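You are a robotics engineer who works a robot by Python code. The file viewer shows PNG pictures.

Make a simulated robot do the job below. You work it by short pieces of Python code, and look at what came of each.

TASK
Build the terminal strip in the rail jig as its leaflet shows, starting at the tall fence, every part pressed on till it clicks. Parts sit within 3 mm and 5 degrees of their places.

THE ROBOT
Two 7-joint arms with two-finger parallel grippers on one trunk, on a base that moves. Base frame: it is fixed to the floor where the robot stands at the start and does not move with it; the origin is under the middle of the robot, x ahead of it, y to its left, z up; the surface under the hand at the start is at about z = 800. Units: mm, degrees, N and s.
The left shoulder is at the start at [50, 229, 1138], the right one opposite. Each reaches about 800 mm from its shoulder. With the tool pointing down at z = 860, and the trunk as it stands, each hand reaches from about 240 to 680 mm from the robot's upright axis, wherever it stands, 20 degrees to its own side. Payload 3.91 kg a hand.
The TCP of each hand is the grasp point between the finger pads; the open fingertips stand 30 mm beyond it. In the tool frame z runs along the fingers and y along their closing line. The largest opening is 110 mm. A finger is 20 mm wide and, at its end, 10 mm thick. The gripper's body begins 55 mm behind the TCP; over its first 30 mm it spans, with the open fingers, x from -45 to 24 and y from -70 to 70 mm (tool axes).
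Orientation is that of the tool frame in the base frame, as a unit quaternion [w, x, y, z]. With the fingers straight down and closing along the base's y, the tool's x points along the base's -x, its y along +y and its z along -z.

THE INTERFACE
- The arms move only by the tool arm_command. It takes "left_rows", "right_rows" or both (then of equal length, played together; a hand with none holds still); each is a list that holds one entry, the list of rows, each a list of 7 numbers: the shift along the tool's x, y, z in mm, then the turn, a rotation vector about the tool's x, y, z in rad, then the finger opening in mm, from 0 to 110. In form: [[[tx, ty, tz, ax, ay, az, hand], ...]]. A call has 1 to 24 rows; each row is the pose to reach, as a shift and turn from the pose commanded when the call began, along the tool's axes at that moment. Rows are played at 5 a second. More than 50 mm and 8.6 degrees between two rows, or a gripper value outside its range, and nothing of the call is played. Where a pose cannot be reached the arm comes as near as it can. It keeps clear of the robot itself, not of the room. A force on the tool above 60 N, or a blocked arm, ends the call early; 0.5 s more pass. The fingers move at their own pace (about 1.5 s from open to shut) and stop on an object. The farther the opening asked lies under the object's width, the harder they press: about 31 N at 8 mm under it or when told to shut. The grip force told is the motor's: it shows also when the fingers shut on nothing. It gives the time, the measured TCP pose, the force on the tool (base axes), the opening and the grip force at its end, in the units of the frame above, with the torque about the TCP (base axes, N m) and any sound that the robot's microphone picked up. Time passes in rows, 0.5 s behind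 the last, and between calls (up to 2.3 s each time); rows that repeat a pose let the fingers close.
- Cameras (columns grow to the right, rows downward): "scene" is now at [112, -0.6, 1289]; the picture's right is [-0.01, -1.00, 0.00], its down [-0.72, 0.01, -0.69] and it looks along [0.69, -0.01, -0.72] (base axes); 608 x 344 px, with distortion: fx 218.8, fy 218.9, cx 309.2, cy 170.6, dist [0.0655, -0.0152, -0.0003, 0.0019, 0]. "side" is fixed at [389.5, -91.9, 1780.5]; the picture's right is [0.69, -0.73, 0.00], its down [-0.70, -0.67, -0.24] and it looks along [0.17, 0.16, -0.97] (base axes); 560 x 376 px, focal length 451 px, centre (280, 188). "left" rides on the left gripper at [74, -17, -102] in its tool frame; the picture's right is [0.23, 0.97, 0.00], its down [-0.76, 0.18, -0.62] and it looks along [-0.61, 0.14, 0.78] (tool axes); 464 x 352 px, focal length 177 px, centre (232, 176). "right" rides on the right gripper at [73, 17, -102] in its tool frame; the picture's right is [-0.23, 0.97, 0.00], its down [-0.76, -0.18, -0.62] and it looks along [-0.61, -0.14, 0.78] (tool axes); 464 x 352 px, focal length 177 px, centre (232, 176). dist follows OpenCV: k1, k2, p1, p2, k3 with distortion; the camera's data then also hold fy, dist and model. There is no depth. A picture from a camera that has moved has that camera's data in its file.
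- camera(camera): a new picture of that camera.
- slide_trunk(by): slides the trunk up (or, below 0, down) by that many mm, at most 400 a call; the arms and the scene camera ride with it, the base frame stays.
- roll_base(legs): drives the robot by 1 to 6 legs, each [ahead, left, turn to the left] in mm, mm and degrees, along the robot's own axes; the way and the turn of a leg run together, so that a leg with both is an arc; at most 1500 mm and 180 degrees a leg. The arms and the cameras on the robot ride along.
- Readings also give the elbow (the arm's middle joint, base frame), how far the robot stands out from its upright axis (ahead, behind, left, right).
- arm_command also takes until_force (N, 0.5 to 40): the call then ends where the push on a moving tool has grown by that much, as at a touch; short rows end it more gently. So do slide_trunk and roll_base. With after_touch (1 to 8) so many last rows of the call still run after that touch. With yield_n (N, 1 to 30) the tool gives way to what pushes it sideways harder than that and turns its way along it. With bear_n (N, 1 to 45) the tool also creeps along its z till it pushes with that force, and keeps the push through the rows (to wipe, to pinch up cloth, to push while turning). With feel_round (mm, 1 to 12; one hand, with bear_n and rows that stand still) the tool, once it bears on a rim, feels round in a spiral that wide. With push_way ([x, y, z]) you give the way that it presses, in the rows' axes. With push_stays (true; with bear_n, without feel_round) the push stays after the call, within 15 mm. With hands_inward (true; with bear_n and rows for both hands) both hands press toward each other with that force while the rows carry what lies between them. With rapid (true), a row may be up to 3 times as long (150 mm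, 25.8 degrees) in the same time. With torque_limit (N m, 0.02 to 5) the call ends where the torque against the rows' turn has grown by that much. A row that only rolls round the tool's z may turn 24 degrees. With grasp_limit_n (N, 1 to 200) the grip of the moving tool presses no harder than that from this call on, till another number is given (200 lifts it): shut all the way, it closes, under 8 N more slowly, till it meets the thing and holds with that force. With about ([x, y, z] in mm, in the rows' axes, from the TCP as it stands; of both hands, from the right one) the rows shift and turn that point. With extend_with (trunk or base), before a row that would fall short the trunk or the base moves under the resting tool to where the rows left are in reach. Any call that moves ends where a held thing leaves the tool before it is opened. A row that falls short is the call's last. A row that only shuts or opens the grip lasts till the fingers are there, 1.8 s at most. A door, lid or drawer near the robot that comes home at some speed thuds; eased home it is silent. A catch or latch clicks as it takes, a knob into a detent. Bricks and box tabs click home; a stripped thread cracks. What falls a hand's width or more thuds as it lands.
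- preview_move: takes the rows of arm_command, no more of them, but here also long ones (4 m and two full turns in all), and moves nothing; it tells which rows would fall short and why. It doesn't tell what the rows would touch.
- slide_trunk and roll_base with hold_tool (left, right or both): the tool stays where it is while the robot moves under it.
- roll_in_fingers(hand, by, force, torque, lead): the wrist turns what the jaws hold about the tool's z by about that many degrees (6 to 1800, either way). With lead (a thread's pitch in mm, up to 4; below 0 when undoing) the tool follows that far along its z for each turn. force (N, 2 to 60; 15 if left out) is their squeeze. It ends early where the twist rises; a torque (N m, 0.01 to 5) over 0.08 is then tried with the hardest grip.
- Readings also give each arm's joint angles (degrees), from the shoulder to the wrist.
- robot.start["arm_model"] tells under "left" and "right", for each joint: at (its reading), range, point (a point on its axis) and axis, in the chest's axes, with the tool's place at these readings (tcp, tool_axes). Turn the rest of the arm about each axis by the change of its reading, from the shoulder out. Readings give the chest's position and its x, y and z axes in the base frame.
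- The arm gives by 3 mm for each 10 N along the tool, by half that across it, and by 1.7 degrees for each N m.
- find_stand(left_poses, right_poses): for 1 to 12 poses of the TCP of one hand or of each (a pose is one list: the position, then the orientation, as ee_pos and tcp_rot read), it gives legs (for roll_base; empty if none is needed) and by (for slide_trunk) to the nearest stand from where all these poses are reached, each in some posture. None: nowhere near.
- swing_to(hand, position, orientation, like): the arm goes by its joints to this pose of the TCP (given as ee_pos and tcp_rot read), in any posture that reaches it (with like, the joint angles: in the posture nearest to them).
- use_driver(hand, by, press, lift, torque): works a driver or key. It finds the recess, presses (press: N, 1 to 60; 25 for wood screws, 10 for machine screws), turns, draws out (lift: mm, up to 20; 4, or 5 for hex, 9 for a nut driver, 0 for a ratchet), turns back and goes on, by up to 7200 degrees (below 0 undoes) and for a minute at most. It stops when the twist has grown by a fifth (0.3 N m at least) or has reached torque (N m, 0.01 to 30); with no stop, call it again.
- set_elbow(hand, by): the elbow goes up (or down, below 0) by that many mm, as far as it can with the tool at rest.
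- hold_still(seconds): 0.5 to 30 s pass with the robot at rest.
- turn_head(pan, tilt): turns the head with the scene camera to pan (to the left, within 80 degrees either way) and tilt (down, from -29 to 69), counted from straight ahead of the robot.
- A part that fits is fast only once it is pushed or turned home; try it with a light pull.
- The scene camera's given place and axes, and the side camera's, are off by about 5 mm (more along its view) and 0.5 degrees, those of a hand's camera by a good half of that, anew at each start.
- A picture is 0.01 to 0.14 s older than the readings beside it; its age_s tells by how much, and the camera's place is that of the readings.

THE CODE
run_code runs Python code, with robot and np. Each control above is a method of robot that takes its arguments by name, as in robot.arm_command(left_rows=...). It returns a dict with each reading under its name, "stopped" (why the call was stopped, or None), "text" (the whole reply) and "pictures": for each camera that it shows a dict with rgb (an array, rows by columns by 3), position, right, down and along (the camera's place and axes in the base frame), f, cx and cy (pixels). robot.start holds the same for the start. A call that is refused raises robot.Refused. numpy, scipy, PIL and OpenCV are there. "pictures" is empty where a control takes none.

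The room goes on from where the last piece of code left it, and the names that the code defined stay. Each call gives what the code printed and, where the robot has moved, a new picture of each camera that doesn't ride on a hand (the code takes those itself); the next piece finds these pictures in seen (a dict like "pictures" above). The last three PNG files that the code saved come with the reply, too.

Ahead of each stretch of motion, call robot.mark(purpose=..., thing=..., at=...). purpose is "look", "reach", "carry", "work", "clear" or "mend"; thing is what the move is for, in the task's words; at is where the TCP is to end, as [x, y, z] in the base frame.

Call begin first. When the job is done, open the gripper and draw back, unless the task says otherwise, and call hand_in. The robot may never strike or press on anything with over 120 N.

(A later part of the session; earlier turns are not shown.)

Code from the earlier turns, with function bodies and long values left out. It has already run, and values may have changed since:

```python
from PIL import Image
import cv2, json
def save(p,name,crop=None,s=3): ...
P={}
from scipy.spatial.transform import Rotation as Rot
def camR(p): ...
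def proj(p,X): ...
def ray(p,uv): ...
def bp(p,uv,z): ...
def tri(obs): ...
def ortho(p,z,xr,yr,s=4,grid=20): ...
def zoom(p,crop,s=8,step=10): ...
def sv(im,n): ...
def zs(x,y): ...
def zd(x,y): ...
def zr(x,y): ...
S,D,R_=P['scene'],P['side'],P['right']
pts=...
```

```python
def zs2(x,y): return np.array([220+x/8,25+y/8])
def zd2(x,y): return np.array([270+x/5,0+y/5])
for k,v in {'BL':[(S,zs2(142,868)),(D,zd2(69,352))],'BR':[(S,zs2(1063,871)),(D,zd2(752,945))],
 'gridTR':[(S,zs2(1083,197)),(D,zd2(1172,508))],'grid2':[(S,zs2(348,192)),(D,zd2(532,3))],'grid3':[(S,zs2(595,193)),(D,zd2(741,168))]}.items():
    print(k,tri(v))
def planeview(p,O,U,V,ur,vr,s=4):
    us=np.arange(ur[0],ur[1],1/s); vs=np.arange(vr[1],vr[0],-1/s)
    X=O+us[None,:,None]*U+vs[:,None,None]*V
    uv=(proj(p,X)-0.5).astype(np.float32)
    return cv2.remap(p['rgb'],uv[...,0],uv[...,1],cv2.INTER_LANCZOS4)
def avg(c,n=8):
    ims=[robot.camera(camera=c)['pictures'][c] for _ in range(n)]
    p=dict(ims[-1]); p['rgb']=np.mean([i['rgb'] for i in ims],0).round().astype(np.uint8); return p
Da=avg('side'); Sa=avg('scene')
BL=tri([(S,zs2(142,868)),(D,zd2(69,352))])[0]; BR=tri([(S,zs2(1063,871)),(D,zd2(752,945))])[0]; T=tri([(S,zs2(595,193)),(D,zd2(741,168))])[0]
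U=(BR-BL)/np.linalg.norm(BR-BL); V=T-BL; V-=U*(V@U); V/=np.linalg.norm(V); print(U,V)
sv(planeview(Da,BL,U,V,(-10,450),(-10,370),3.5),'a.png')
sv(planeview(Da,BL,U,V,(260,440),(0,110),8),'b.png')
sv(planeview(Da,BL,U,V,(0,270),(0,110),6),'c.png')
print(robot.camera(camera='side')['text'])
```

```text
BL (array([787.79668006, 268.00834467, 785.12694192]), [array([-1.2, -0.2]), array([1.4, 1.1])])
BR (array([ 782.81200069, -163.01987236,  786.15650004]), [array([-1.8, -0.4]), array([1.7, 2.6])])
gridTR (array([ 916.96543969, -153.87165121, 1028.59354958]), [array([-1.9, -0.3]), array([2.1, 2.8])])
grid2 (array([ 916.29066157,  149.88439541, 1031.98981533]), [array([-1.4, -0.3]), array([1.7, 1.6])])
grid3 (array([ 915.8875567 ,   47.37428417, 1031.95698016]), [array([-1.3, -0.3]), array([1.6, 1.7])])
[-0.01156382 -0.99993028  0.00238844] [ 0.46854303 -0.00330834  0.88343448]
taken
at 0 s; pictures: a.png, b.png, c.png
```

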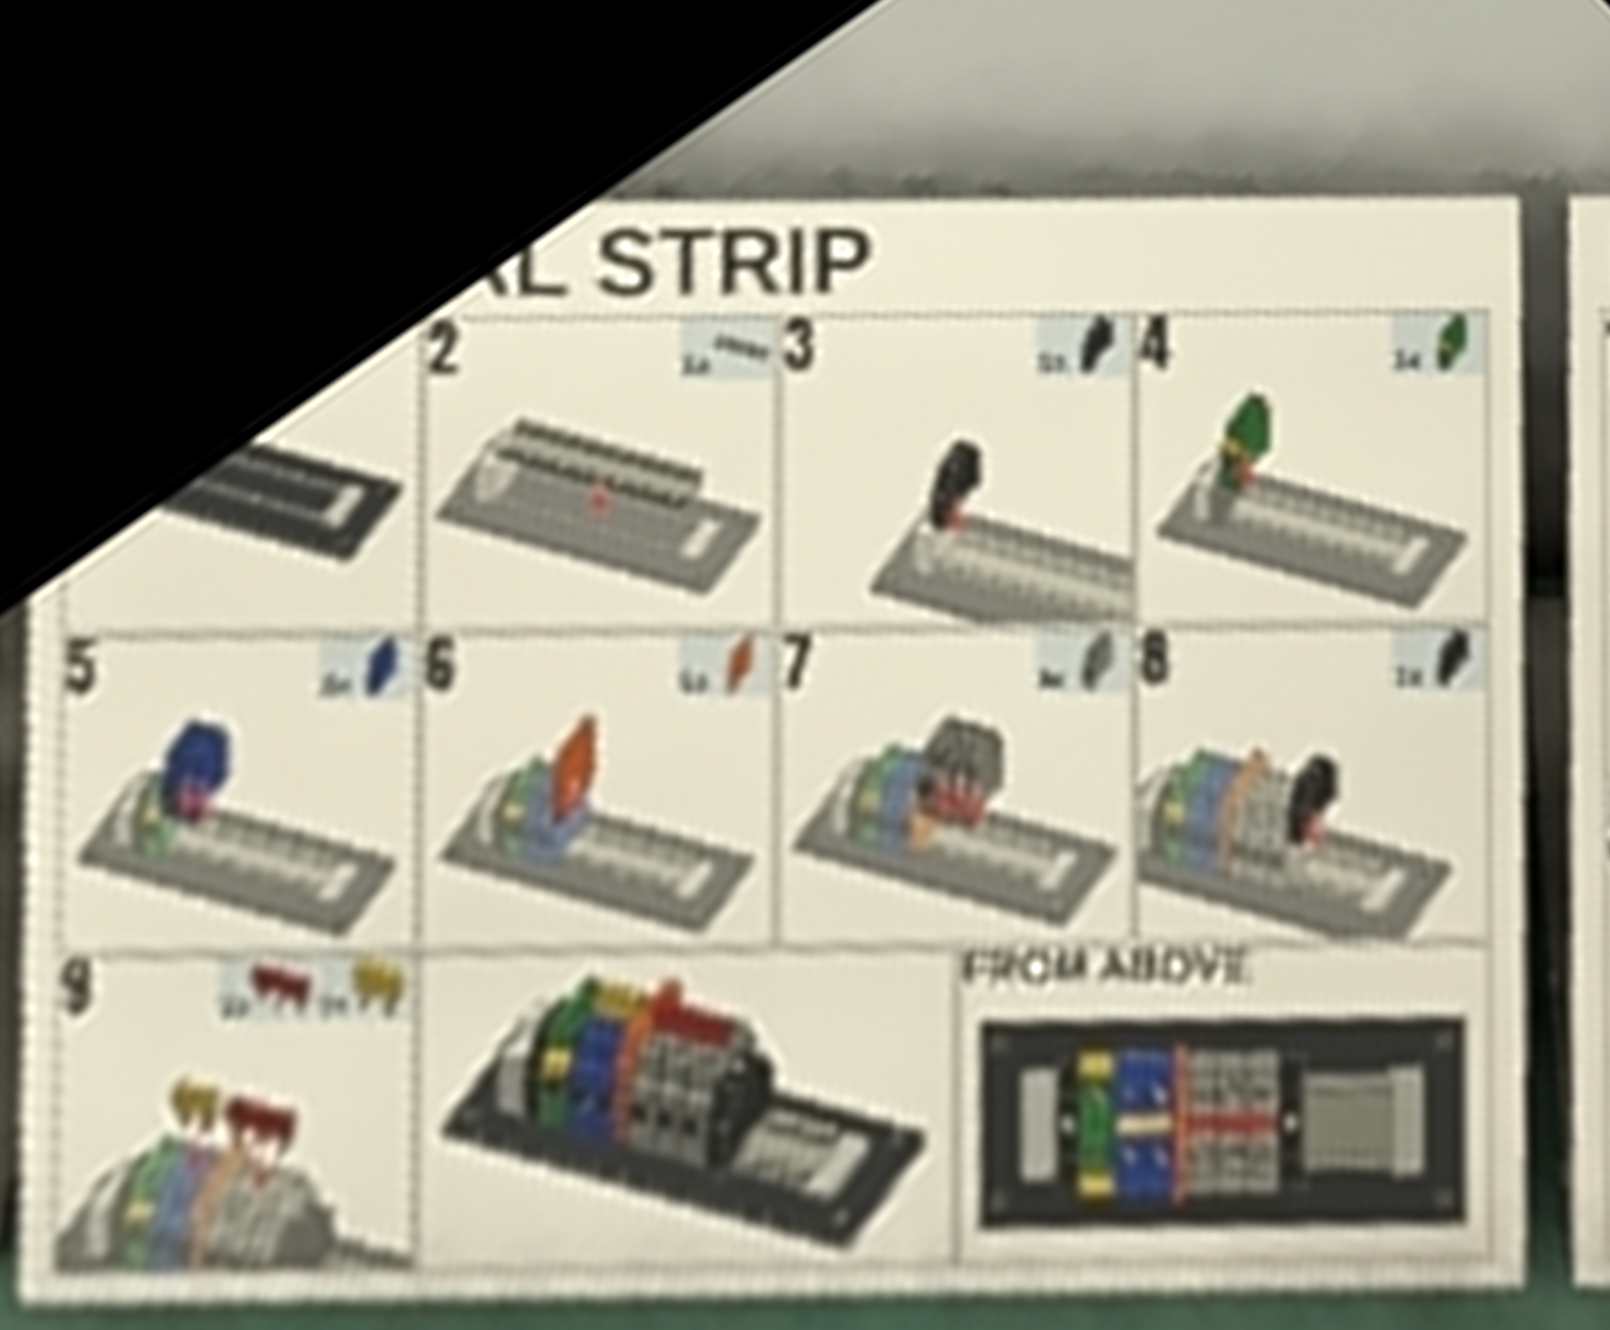

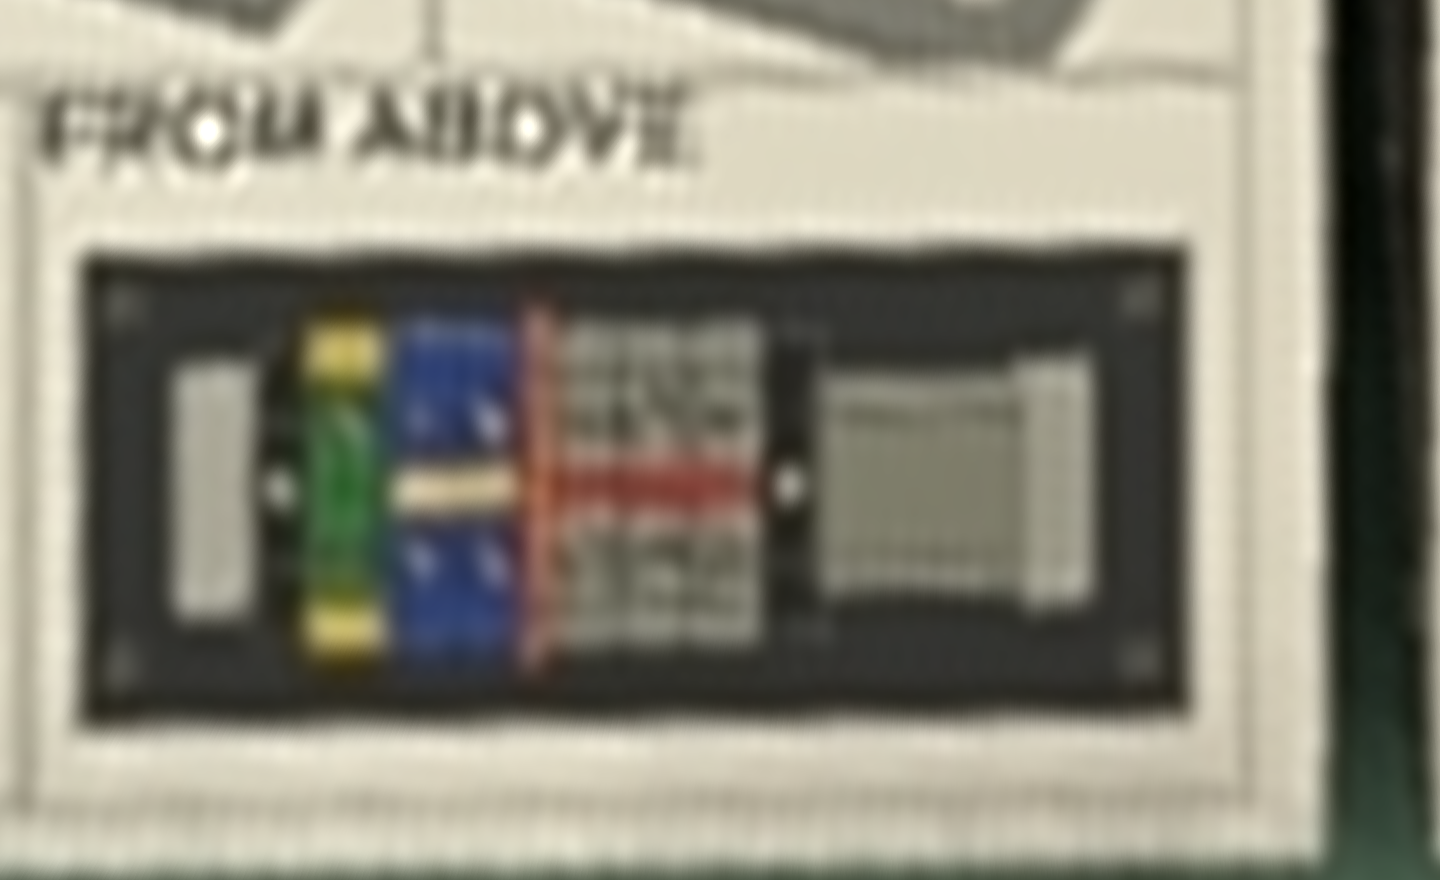

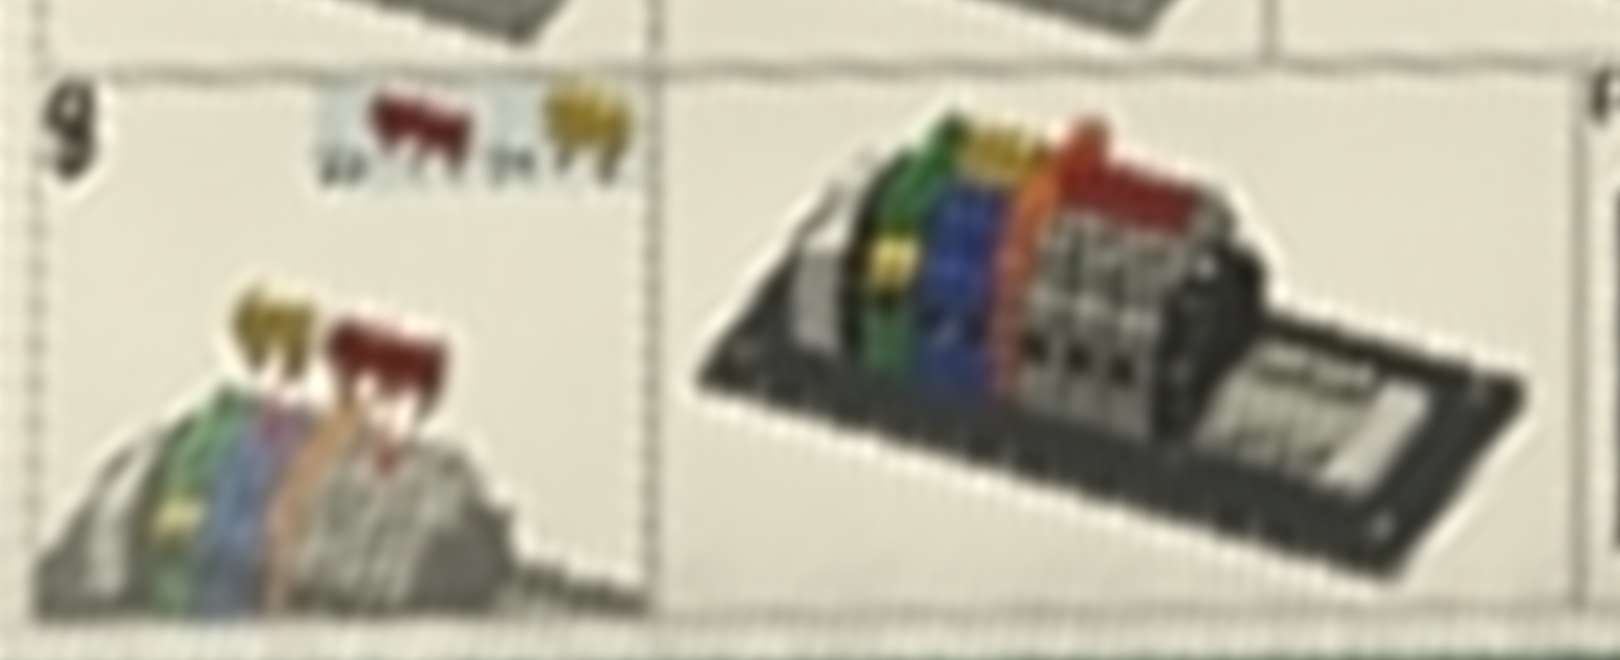

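```python
print('edge',bp(S,(300,229),788),bp(D,(225,237),788))
print('legs',bp(S,(184,294),0),bp(S,(385,294),0))
for z in (200,300,400): print('base front',z,bp(S,(315,308),z),bp(S,(315,285),z))
def Rtool(a):
    # a: angle (deg) of the closing line (tool y) from base x, fingers down
    c,s=np.cos(np.radians(a)),np.sin(np.radians(a))
    return np.array([[-s,c,0],[c,s,0],[0,0,-1.]]).T
def quat(R):
    q=Rot.from_matrix(R).as_quat(); return [q[3],q[0],q[1],q[2]]
def q2R(q): return Rot.from_quat([q[1],q[2],q[3],q[0]]).as_matrix()
print(Rtool(90),np.linalg.det(Rtool(0)))
G=[(693,84,820,-19),(693,84,900,-19),(611,163,835,27),(541,140,835,3),(493,-175,835,7),(529,-216,835,-11),(712,-108,850,0),(712,-181,900,90),(492,45,835,0),(492,-40,920,0)]
poses=[[*map(float,g[:3]),*map(float,quat(Rtool(g[3])))] for g in G]
print(robot.find_stand(right_poses=poses))
sv(zoom(P['right'],(90,110,380,260),5),'a.png')
sv(zoom(Sa,(340,0,520,130),7),'b.png')
sv(zoom(Sa,(0,0,220,160),6),'c.png')
```

```text
edge [386.97471858  20.53167683 788.        ] [402.61775393  87.87185331 788.        ]
legs [461.3776816  647.46557389   0.        ] [ 4.50106908e+02 -3.96932657e+02 -2.27373675e-13]
base front 200 [344.65004052 -26.26973318 200.        ] [432.32632177 -28.82758309 200.        ]
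base front 300 [323.28640043 -23.91254923 300.        ] [402.91159984 -26.23551852 300.        ]
base front 400 [301.92276035 -21.55536528 400.        ] [373.49687792 -23.64345396 400.        ]
[[-1.000000e+00  6.123234e-17  0.000000e+00]
 [ 6.123234e-17  1.000000e+00  0.000000e+00]
 [ 0.000000e+00  0.000000e+00 -1.000000e+00]] 1.0
{'stopped': None, 'text': 'legs: [[225.0, 75.0, 0.0]]\nby: 0.0', 'legs': [[225.0, 75.0, 0.0]], 'by': 0.0, 'pictures': {}}
at 0 s; pictures: scene, side, a.png, b.png, c.png
```

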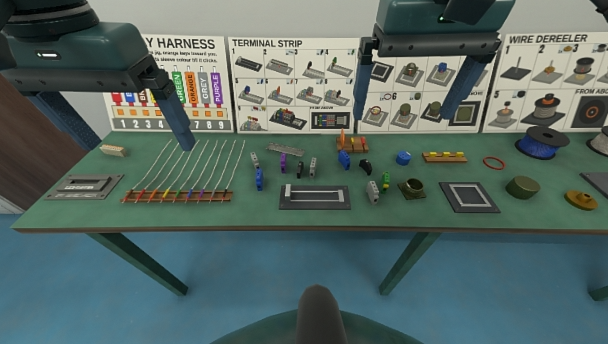

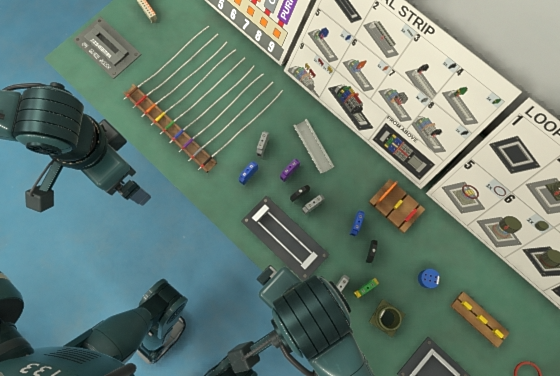

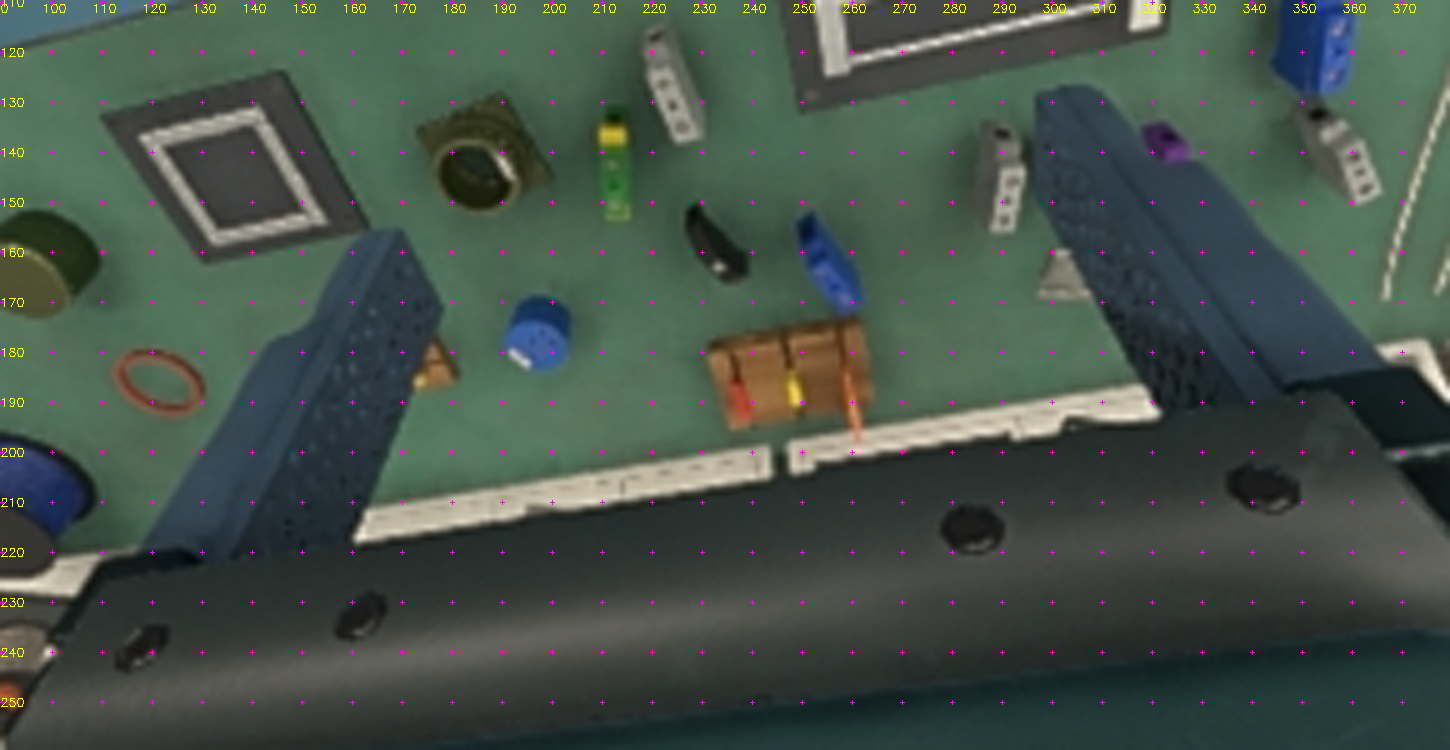

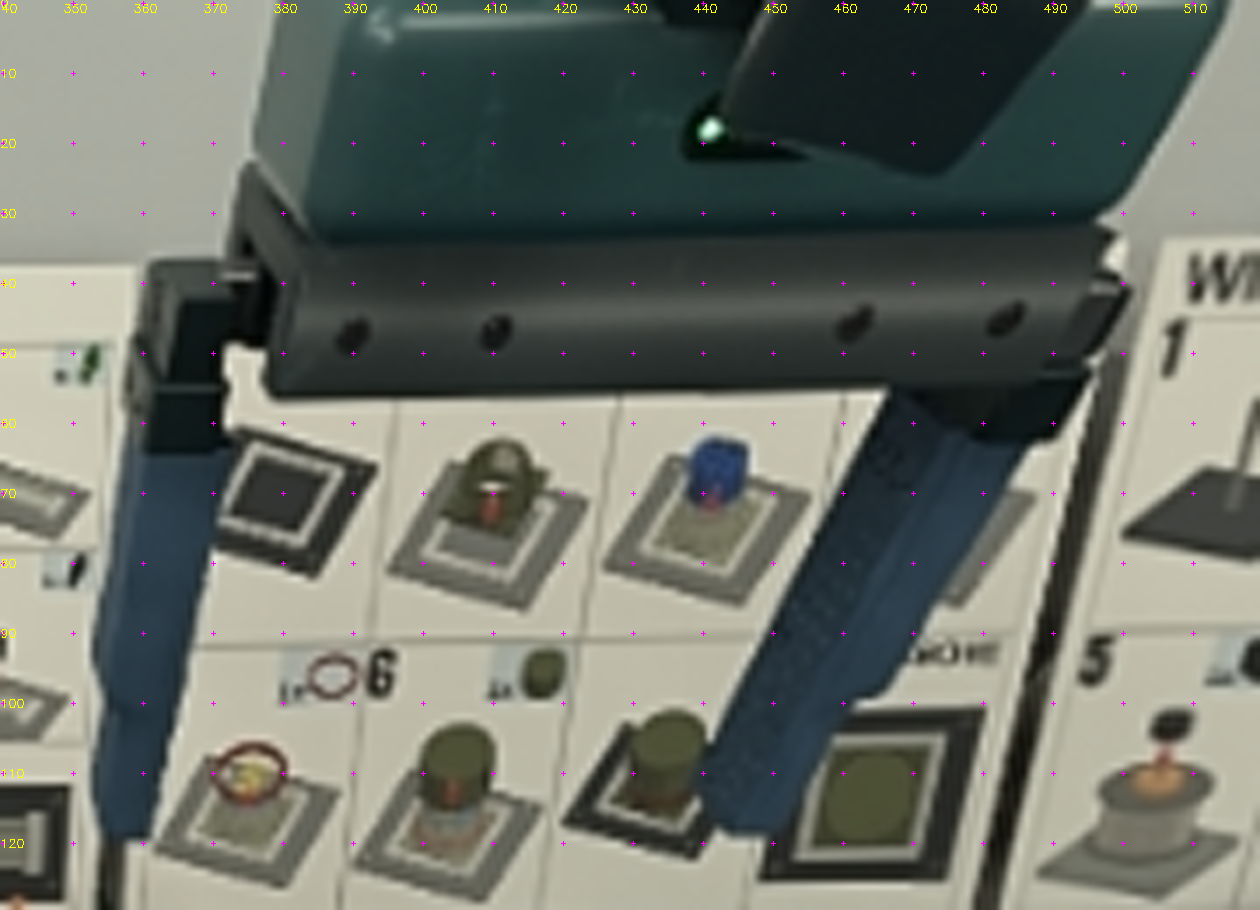

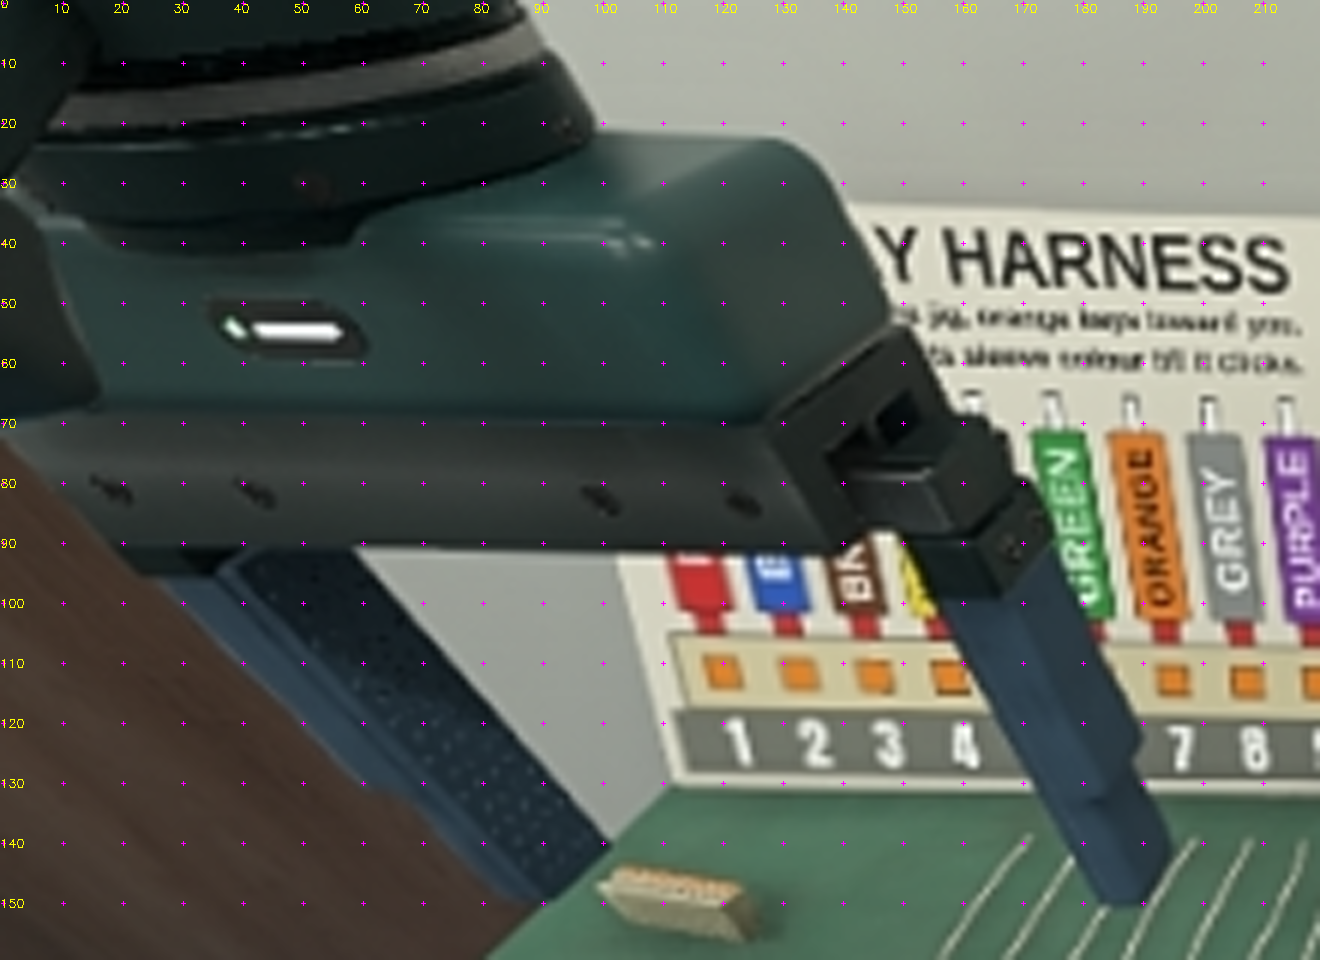

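```python
from scipy.optimize import least_squares
AM=robot.start['arm_model']
def fk(h,q):
    m=AM[h]; R=np.eye(3); t=np.zeros(3); pts=[]
    for i in range(7):
        p=np.array(m['point'][i]); a=np.array(m['axis'][i]); pts.append(R@p+t)
        Ri=Rot.from_rotvec(a/np.linalg.norm(a)*np.radians(q[i]-m['at'][i])).as_matrix()
        t=R@(p-Ri@p)+t; R=R@Ri
    return R@np.array(m['tcp'])+t, R@np.array(m['tool_axes']).T, pts
for h in AM:
    p=np.array(AM[h]['point']); print(h,np.linalg.norm(p[3]-p[1]),np.linalg.norm(p[5]-p[3]))
def ik(h,pos,R,chest,q0):
    rg=np.array(AM[h]['range']); mid=rg.mean(1); hw=(rg[:,1]-rg[:,0])/2
    def f(q):
        p,Rr,_=fk(h,q); return np.r_[p+chest-pos,200*Rot.from_matrix(Rr@R.T).as_rotvec(),0.5*((q-mid)/hw)**3]
    s=least_squares(f,np.clip(q0,rg[:,0]+1,rg[:,1]-1),bounds=(rg[:,0],rg[:,1])); return s.x,np.linalg.norm(s.fun[:6])
for ch in [(160,90,1138)]:
    print(ch)
    for g in G:
        q,e=ik('right',np.array(g[:3]),Rtool(g[3]),np.array(ch),AM['right']['at']); print(g,q.round(),round(e,1))
mk=lambda G:[[*map(float,g[:3]),*map(float,quat(Rtool(g[3])))] for g in G]
print(robot.find_stand(left_poses=mk(G[:4]+G[8:]),right_poses=mk(G[4:]))['text'])
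for g in G: print(g,robot.find_stand(right_poses=mk([g]))['text'])
```

```text
left 310.6495935938111 300.73298788127653
right 310.64367046505225 300.7399374875243
(160, 90, 1138)
(693, 84, 820, -19) [ 80.   5. -98.  60. -95.  77. -15.] 0.0
(693, 84, 900, -19) [  90.    7. -100.   66.  -86.   81.  -13.] 0.0
(611, 163, 835, 27) [  82.   -1. -100.   73.  -95.   78.  -42.] 0.0
(541, 140, 835, 3) [  83.    6. -103.   93.  -98.   77.   -4.] 0.0
(493, -175, 835, 7) [  67.   69.  -88.  127. -109.   79.  -37.] 0.0
(529, -216, 835, -11) [  67.   71.  -86.  118. -105.   78.  -30.] 0.0
(712, -108, 850, 0) [ 83.  32. -97.  74. -92.  78. -48.] 0.0
(712, -181, 900, 90) [  89.   42.  -97.   76.  -89.   82. -146.] 0.0
(492, 45, 835, 0) [  83.   24. -106.  116. -104.   77.    5.] 0.0
(492, -40, 920, 0) [  96.   42. -103.  129.  -92.   81.   -4.] 0.0
legs: [[225.0, 0.0, 0.0]]
by: 0.0
(693, 84, 820, -19) legs: [[225.0, 150.0, 0.0]]
by: 0.0
(693, 84, 900, -19) legs: [[225.0, 75.0, 0.0]]
by: 0.0
(611, 163, 835, 27) legs: [[150.0, 150.0, 0.0]]
by: 0.0
(541, 140, 835, 3) legs: [[75.0, 150.0, 0.0]]
by: 0.0
(493, -175, 835, 7) legs: []
by: 0.0
(529, -216, 835, -11) legs: []
by: 0.0
(712, -108, 850, 0) legs: [[225.0, 0.0, 0.0]]
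by: 0.0
(712, -181, 900, 90) legs: [[225.0, 0.0, 0.0]]
by: 0.0
(492, 45, 835, 0) legs: [[75.0, 0.0, 0.0]]
by: 0.0
(492, -40, 920, 0) legs: []
by: 0.0
at 0 s; pictures: scene, side
```

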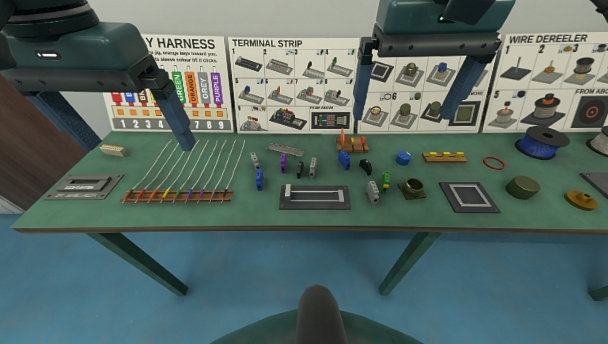

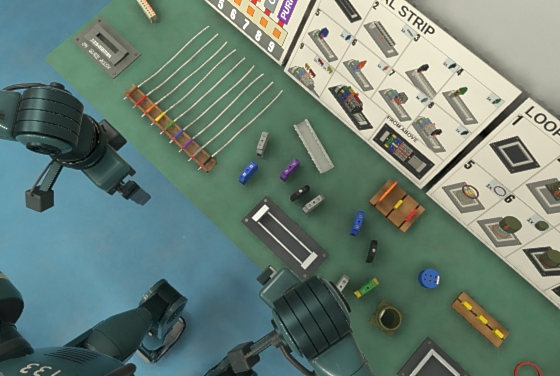

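```python
sv(zoom(Da,(0,230,300,376),5),'a.png')
sv(zoom(Sa,(190,260,440,344),5),'b.png')
print(tri([(S,(316,285)),(D,(178,284))]))
for uv in [(120,340),(135,355),(100,325),(140,372)]: print(tri([(S,(316,308)),(D,uv)]))
```

```text
(array([253.38908776,  28.94693717, 884.74505942]), [array([-24.1, -14. ]), array([ 7.6, 23.5])])
(array([ 170.30356192,   17.49506337, 1065.79536964]), [array([-27.1, -13.8]), array([ 6. , 16.9])])
(array([ 169.51147745,    3.1272122 , 1037.02591006]), [array([-10.8,  -4.4]), array([3. , 6.7])])
(array([ 169.56575789,   31.39181536, 1112.62168718]), [array([-49.8, -30.8]), array([ 7.9, 29.2])])
(array([ 163.99506058,   -9.09874478, 1043.3811191 ]), [array([1.8, 0.6]), array([-0.6, -1.1])])
at 0 s; pictures: a.png, b.png
```

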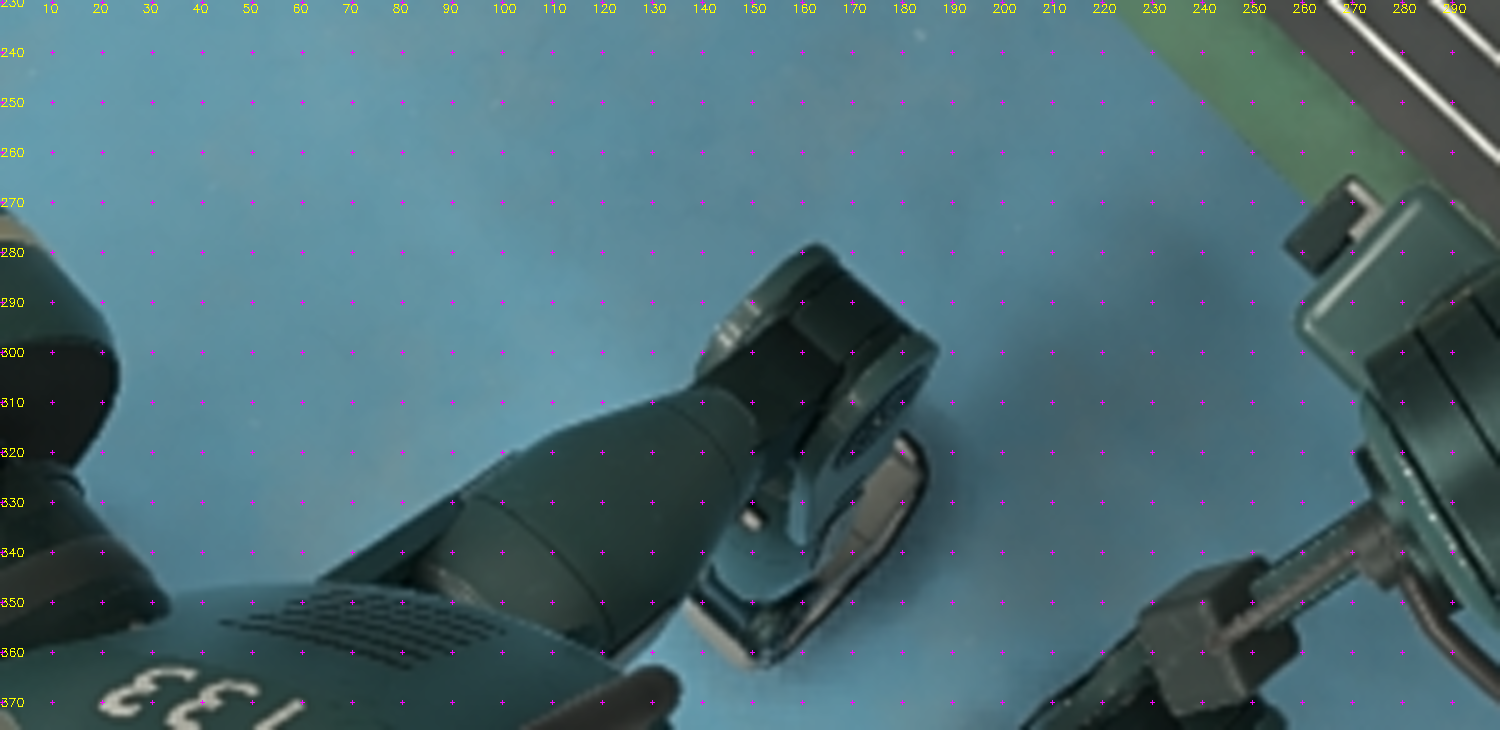

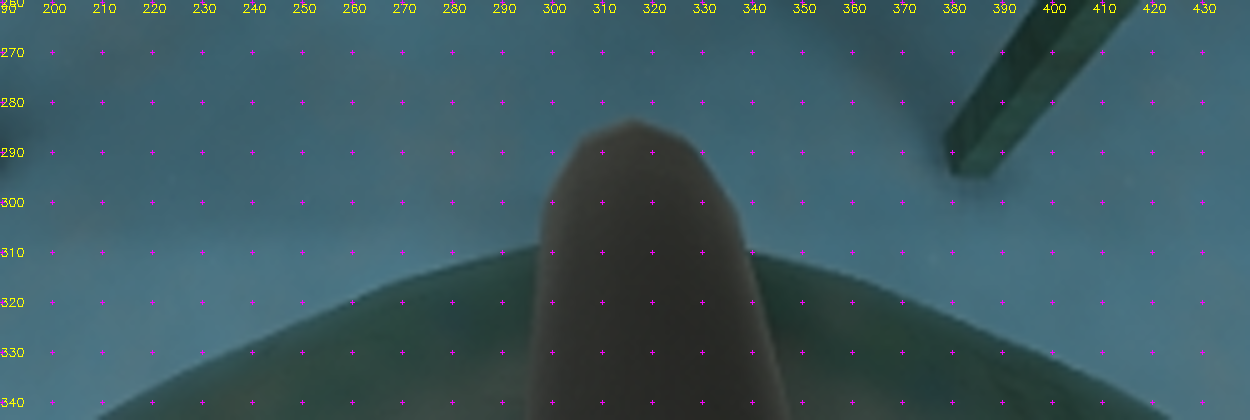

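```python
LOG=[]; PICS=[]
st=robot.start
def upd(r,show=True):
    global st
    st=r; LOG.append({k:v for k,v in r.items() if k!='pictures'})
    if show:
        p,R=pose(); a=np.degrees(np.arctan2(R[1,1],R[0,1]))
        ex=[l for l in r['text'].split('\n') if not l.startswith(('left_','right_ee','right_tcp','right_contact_force:','right_wrist','right_gr','right_joint','right_elbow','time','trunk','robot x','stands','chest','head'))]
        print('t',r['time'],'pos',p.round(1),'yaw %.1f'%a,'tilt',np.degrees(R[:2,2]).round(2),'F',r['right_contact_force'],'T',r['right_wrist_torque'],'w',r['right_grip_width'],'g',r['right_grasp_force'],'stop',r['stopped'],ex)
    return r
def pose(): return np.array(st['right_ee_pos'],float),q2R(st['right_tcp_rot'])
def snap(tag=''):
    p=robot.camera(camera='right')['pictures']['right']; p['tcp'],p['R']=pose(); p['tag']=tag; p['w']=st['right_grip_width']; PICS.append(p); return p
snap('start')
robot.mark(purpose='reach',thing='rail',at=[562,-5,1143])
r=upd(robot.roll_base(legs=[[165,120,0]]))
print(r['text'])
p=snap('rolled'); save(p,'a.png',None,3)
```

```text
t 1.9 pos [ 560.3   -6.8 1144.5] yaw 90.1 tilt [0. 0.] F [0.4, 0.0, -0.1] T [0.02, -0.02, 0.0] w 110.1 g 0.0 stop None []
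time: 1.9
left_ee_pos: [516.5, 341.5, 1125.2]
left_tcp_rot: [0.0, -0.002, 1.0, 0.0]
left_contact_force: [-1.0, 0.1, 0.3]
left_wrist_torque: [0.01, 0.01, -0.05]
left_grip_width: 110.1
left_grasp_force: 0.1
left_joint angles: [-23.8, 133.0, 45.9, 117.6, 130.5, -83.6, 51.1]
left_elbow: [314.8, 564.5, 1335.6]
right_ee_pos: [560.3, -6.8, 1144.5]
right_tcp_rot: [0.0, -0.001, 1.0, 0.0]
right_contact_force: [0.4, 0.0, -0.1]
right_wrist_torque: [0.02, -0.02, 0.0]
right_grip_width: 110.1
right_grasp_force: 0.0
right_joint angles: [101.9, 32.8, -67.6, 102.8, -72.4, 115.2, -104.1]
right_elbow: [477.2, -261.9, 1199.0]
trunk travel left (down, up): [-358.0, 145.0]
robot x, y, heading: [159.1, 118.0, 0.1]
stands out: [442.0, 295.0, 519.0, 449.0]
chest position: [163.6, 117.8, 1137.3]
chest axes: [[1.0, 0.0023, -0.0003], [-0.0023, 1.0, -0.0003], [0.0003, 0.0003, 1.0]]
head pan, tilt: [-0.4, 46.4]
at 2 s; pictures: scene, side, a.png
```

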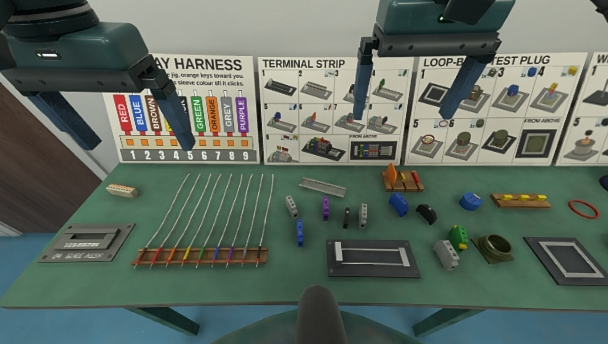

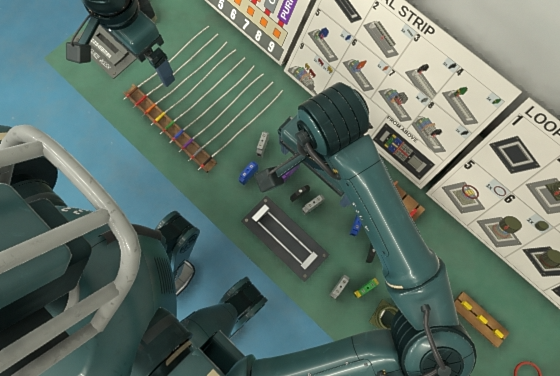

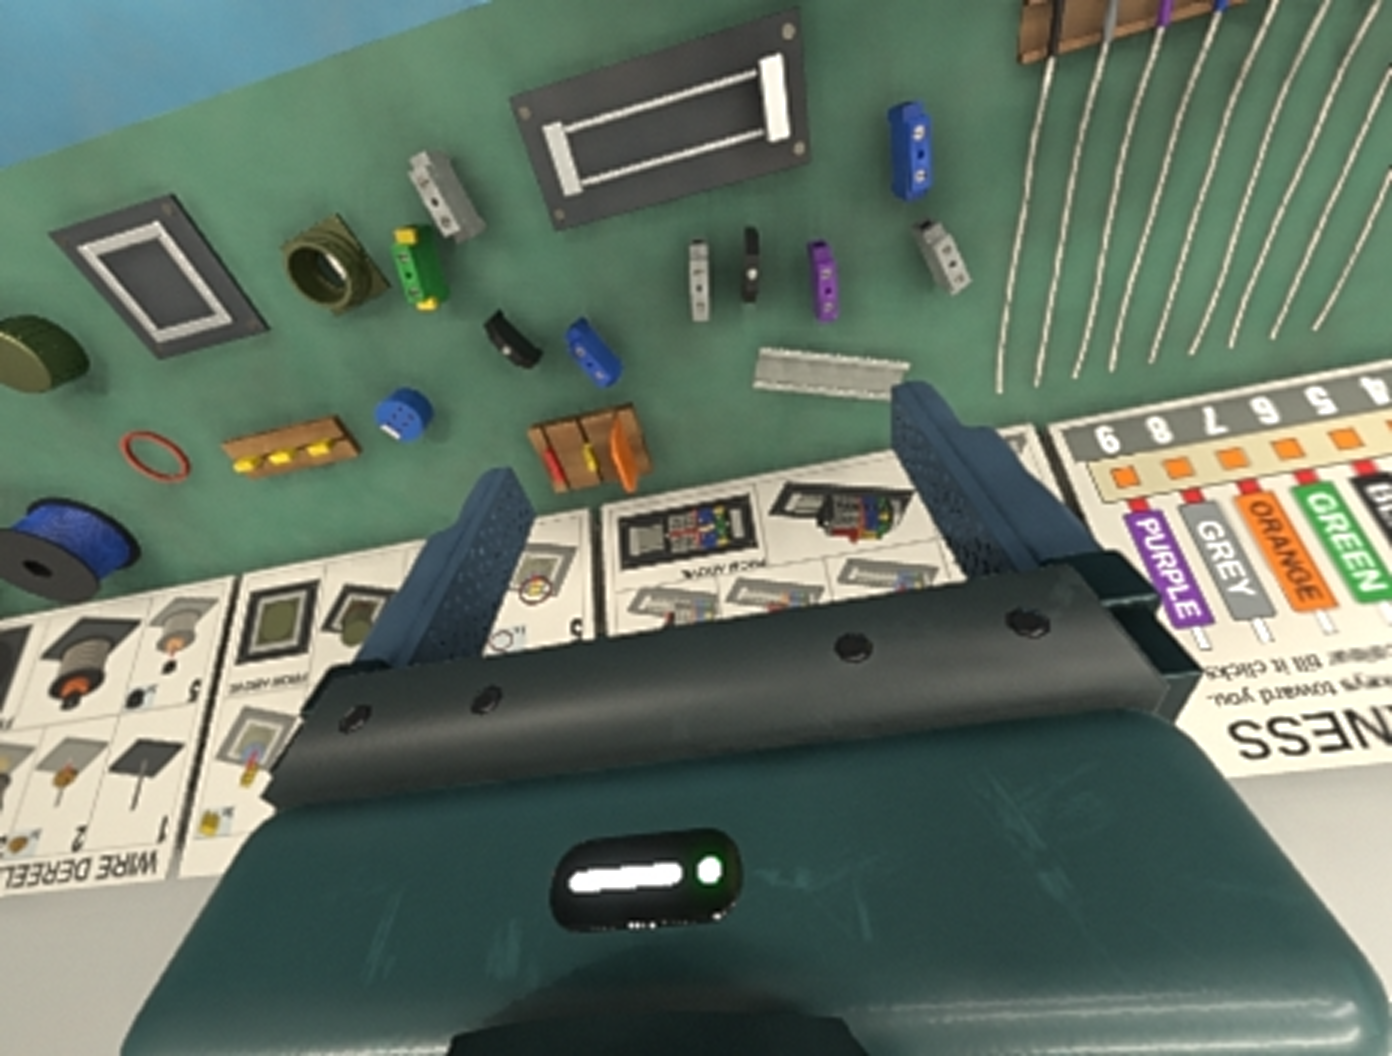

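```python
from scipy.interpolate import CubicSpline, PchipInterpolator
S1=seen['scene']; D1=seen['side']
sv(zoom(S1,(255,52,410,168),10,1000),'a.png')
sv(zoom(S1,(275,160,480,285),7),'b.png')
cmd={'p':np.array([560.5,-7.0,1144.0]),'R':Rtool(89.95),'w':110.}
def yaw(R): return np.degrees(np.arctan2(R[1,1],R[0,1]))
def torows(seq):
    return [[*map(float,cmd['R'].T@(np.asarray(p)-cmd['p'])),*map(float,Rot.from_matrix(cmd['R'].T@R).as_rotvec()),float(w)] for p,R,w in seq]
def play(seq,show=True,**kw):
    r=robot.arm_command(right_rows=[torows(seq)],**kw)
    cmd.update(p=np.array(seq[-1][0],float),R=seq[-1][1],w=seq[-1][2])
    upd(r,show); LOG[-1]['cmd']=dict(cmd)
    if show: print('   meas-cmd',(pose()[0]-cmd['p']).round(1),np.degrees(Rot.from_matrix(pose()[1]@cmd['R'].T).as_rotvec()).round(2))
    return r
def ease(n):
    t=np.arange(1,n+1)/n; return 0.4*t+0.6*(3*t*t-2*t**3)
def line(p,R=None,w=None,n=None,start=None,v=38):
    p0,R0,w0=start if start else (cmd['p'],cmd['R'],cmd['w'])
    p=np.array(p,float); R=R0 if R is None else R; w=w0 if w is None else w
    rv=Rot.from_matrix(R@R0.T).as_rotvec()
    n=max(n or 1,int(np.ceil(np.linalg.norm(p-p0)/v)),int(np.ceil(np.degrees(np.linalg.norm(rv))/6.4)))
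    return [(p0+s*(p-p0),Rot.from_rotvec(rv*s).as_matrix()@R0,w0+s*(w-w0)) for s in ease(n)]
def prev(seq): print(robot.preview_move(right_rows=[torows(seq)])['text'])
def snap(tag=''):
    p=robot.camera(camera='right')['pictures']['right']; p['tcp'],p['R']=pose(); p['tag']=tag; p['w']=st['right_grip_width']; p['cmd']=dict(cmd); PICS.append(p); return p
seq=line([693,84,900],Rtool(-19),60); print(len(seq)); prev(seq)
for p in PICS: print(p['R'].T@(p['position']-p['tcp']),(camR(p)@p['R']).round(4))
```

```text
18
every row is in reach
[  73.    18.8 -102.6] [[-2.272e-01  9.739e-01 -6.000e-04]
 [-7.623e-01 -1.782e-01 -6.222e-01]
 [-6.061e-01 -1.409e-01  7.828e-01]]
[  71.56425684   17.94316426 -101.3       ] [[-2.264e-01  9.740e-01 -8.000e-04]
 [-7.620e-01 -1.776e-01 -6.228e-01]
 [-6.067e-01 -1.403e-01  7.824e-01]]
at 2 s; pictures: scene, side, a.png, b.png
```

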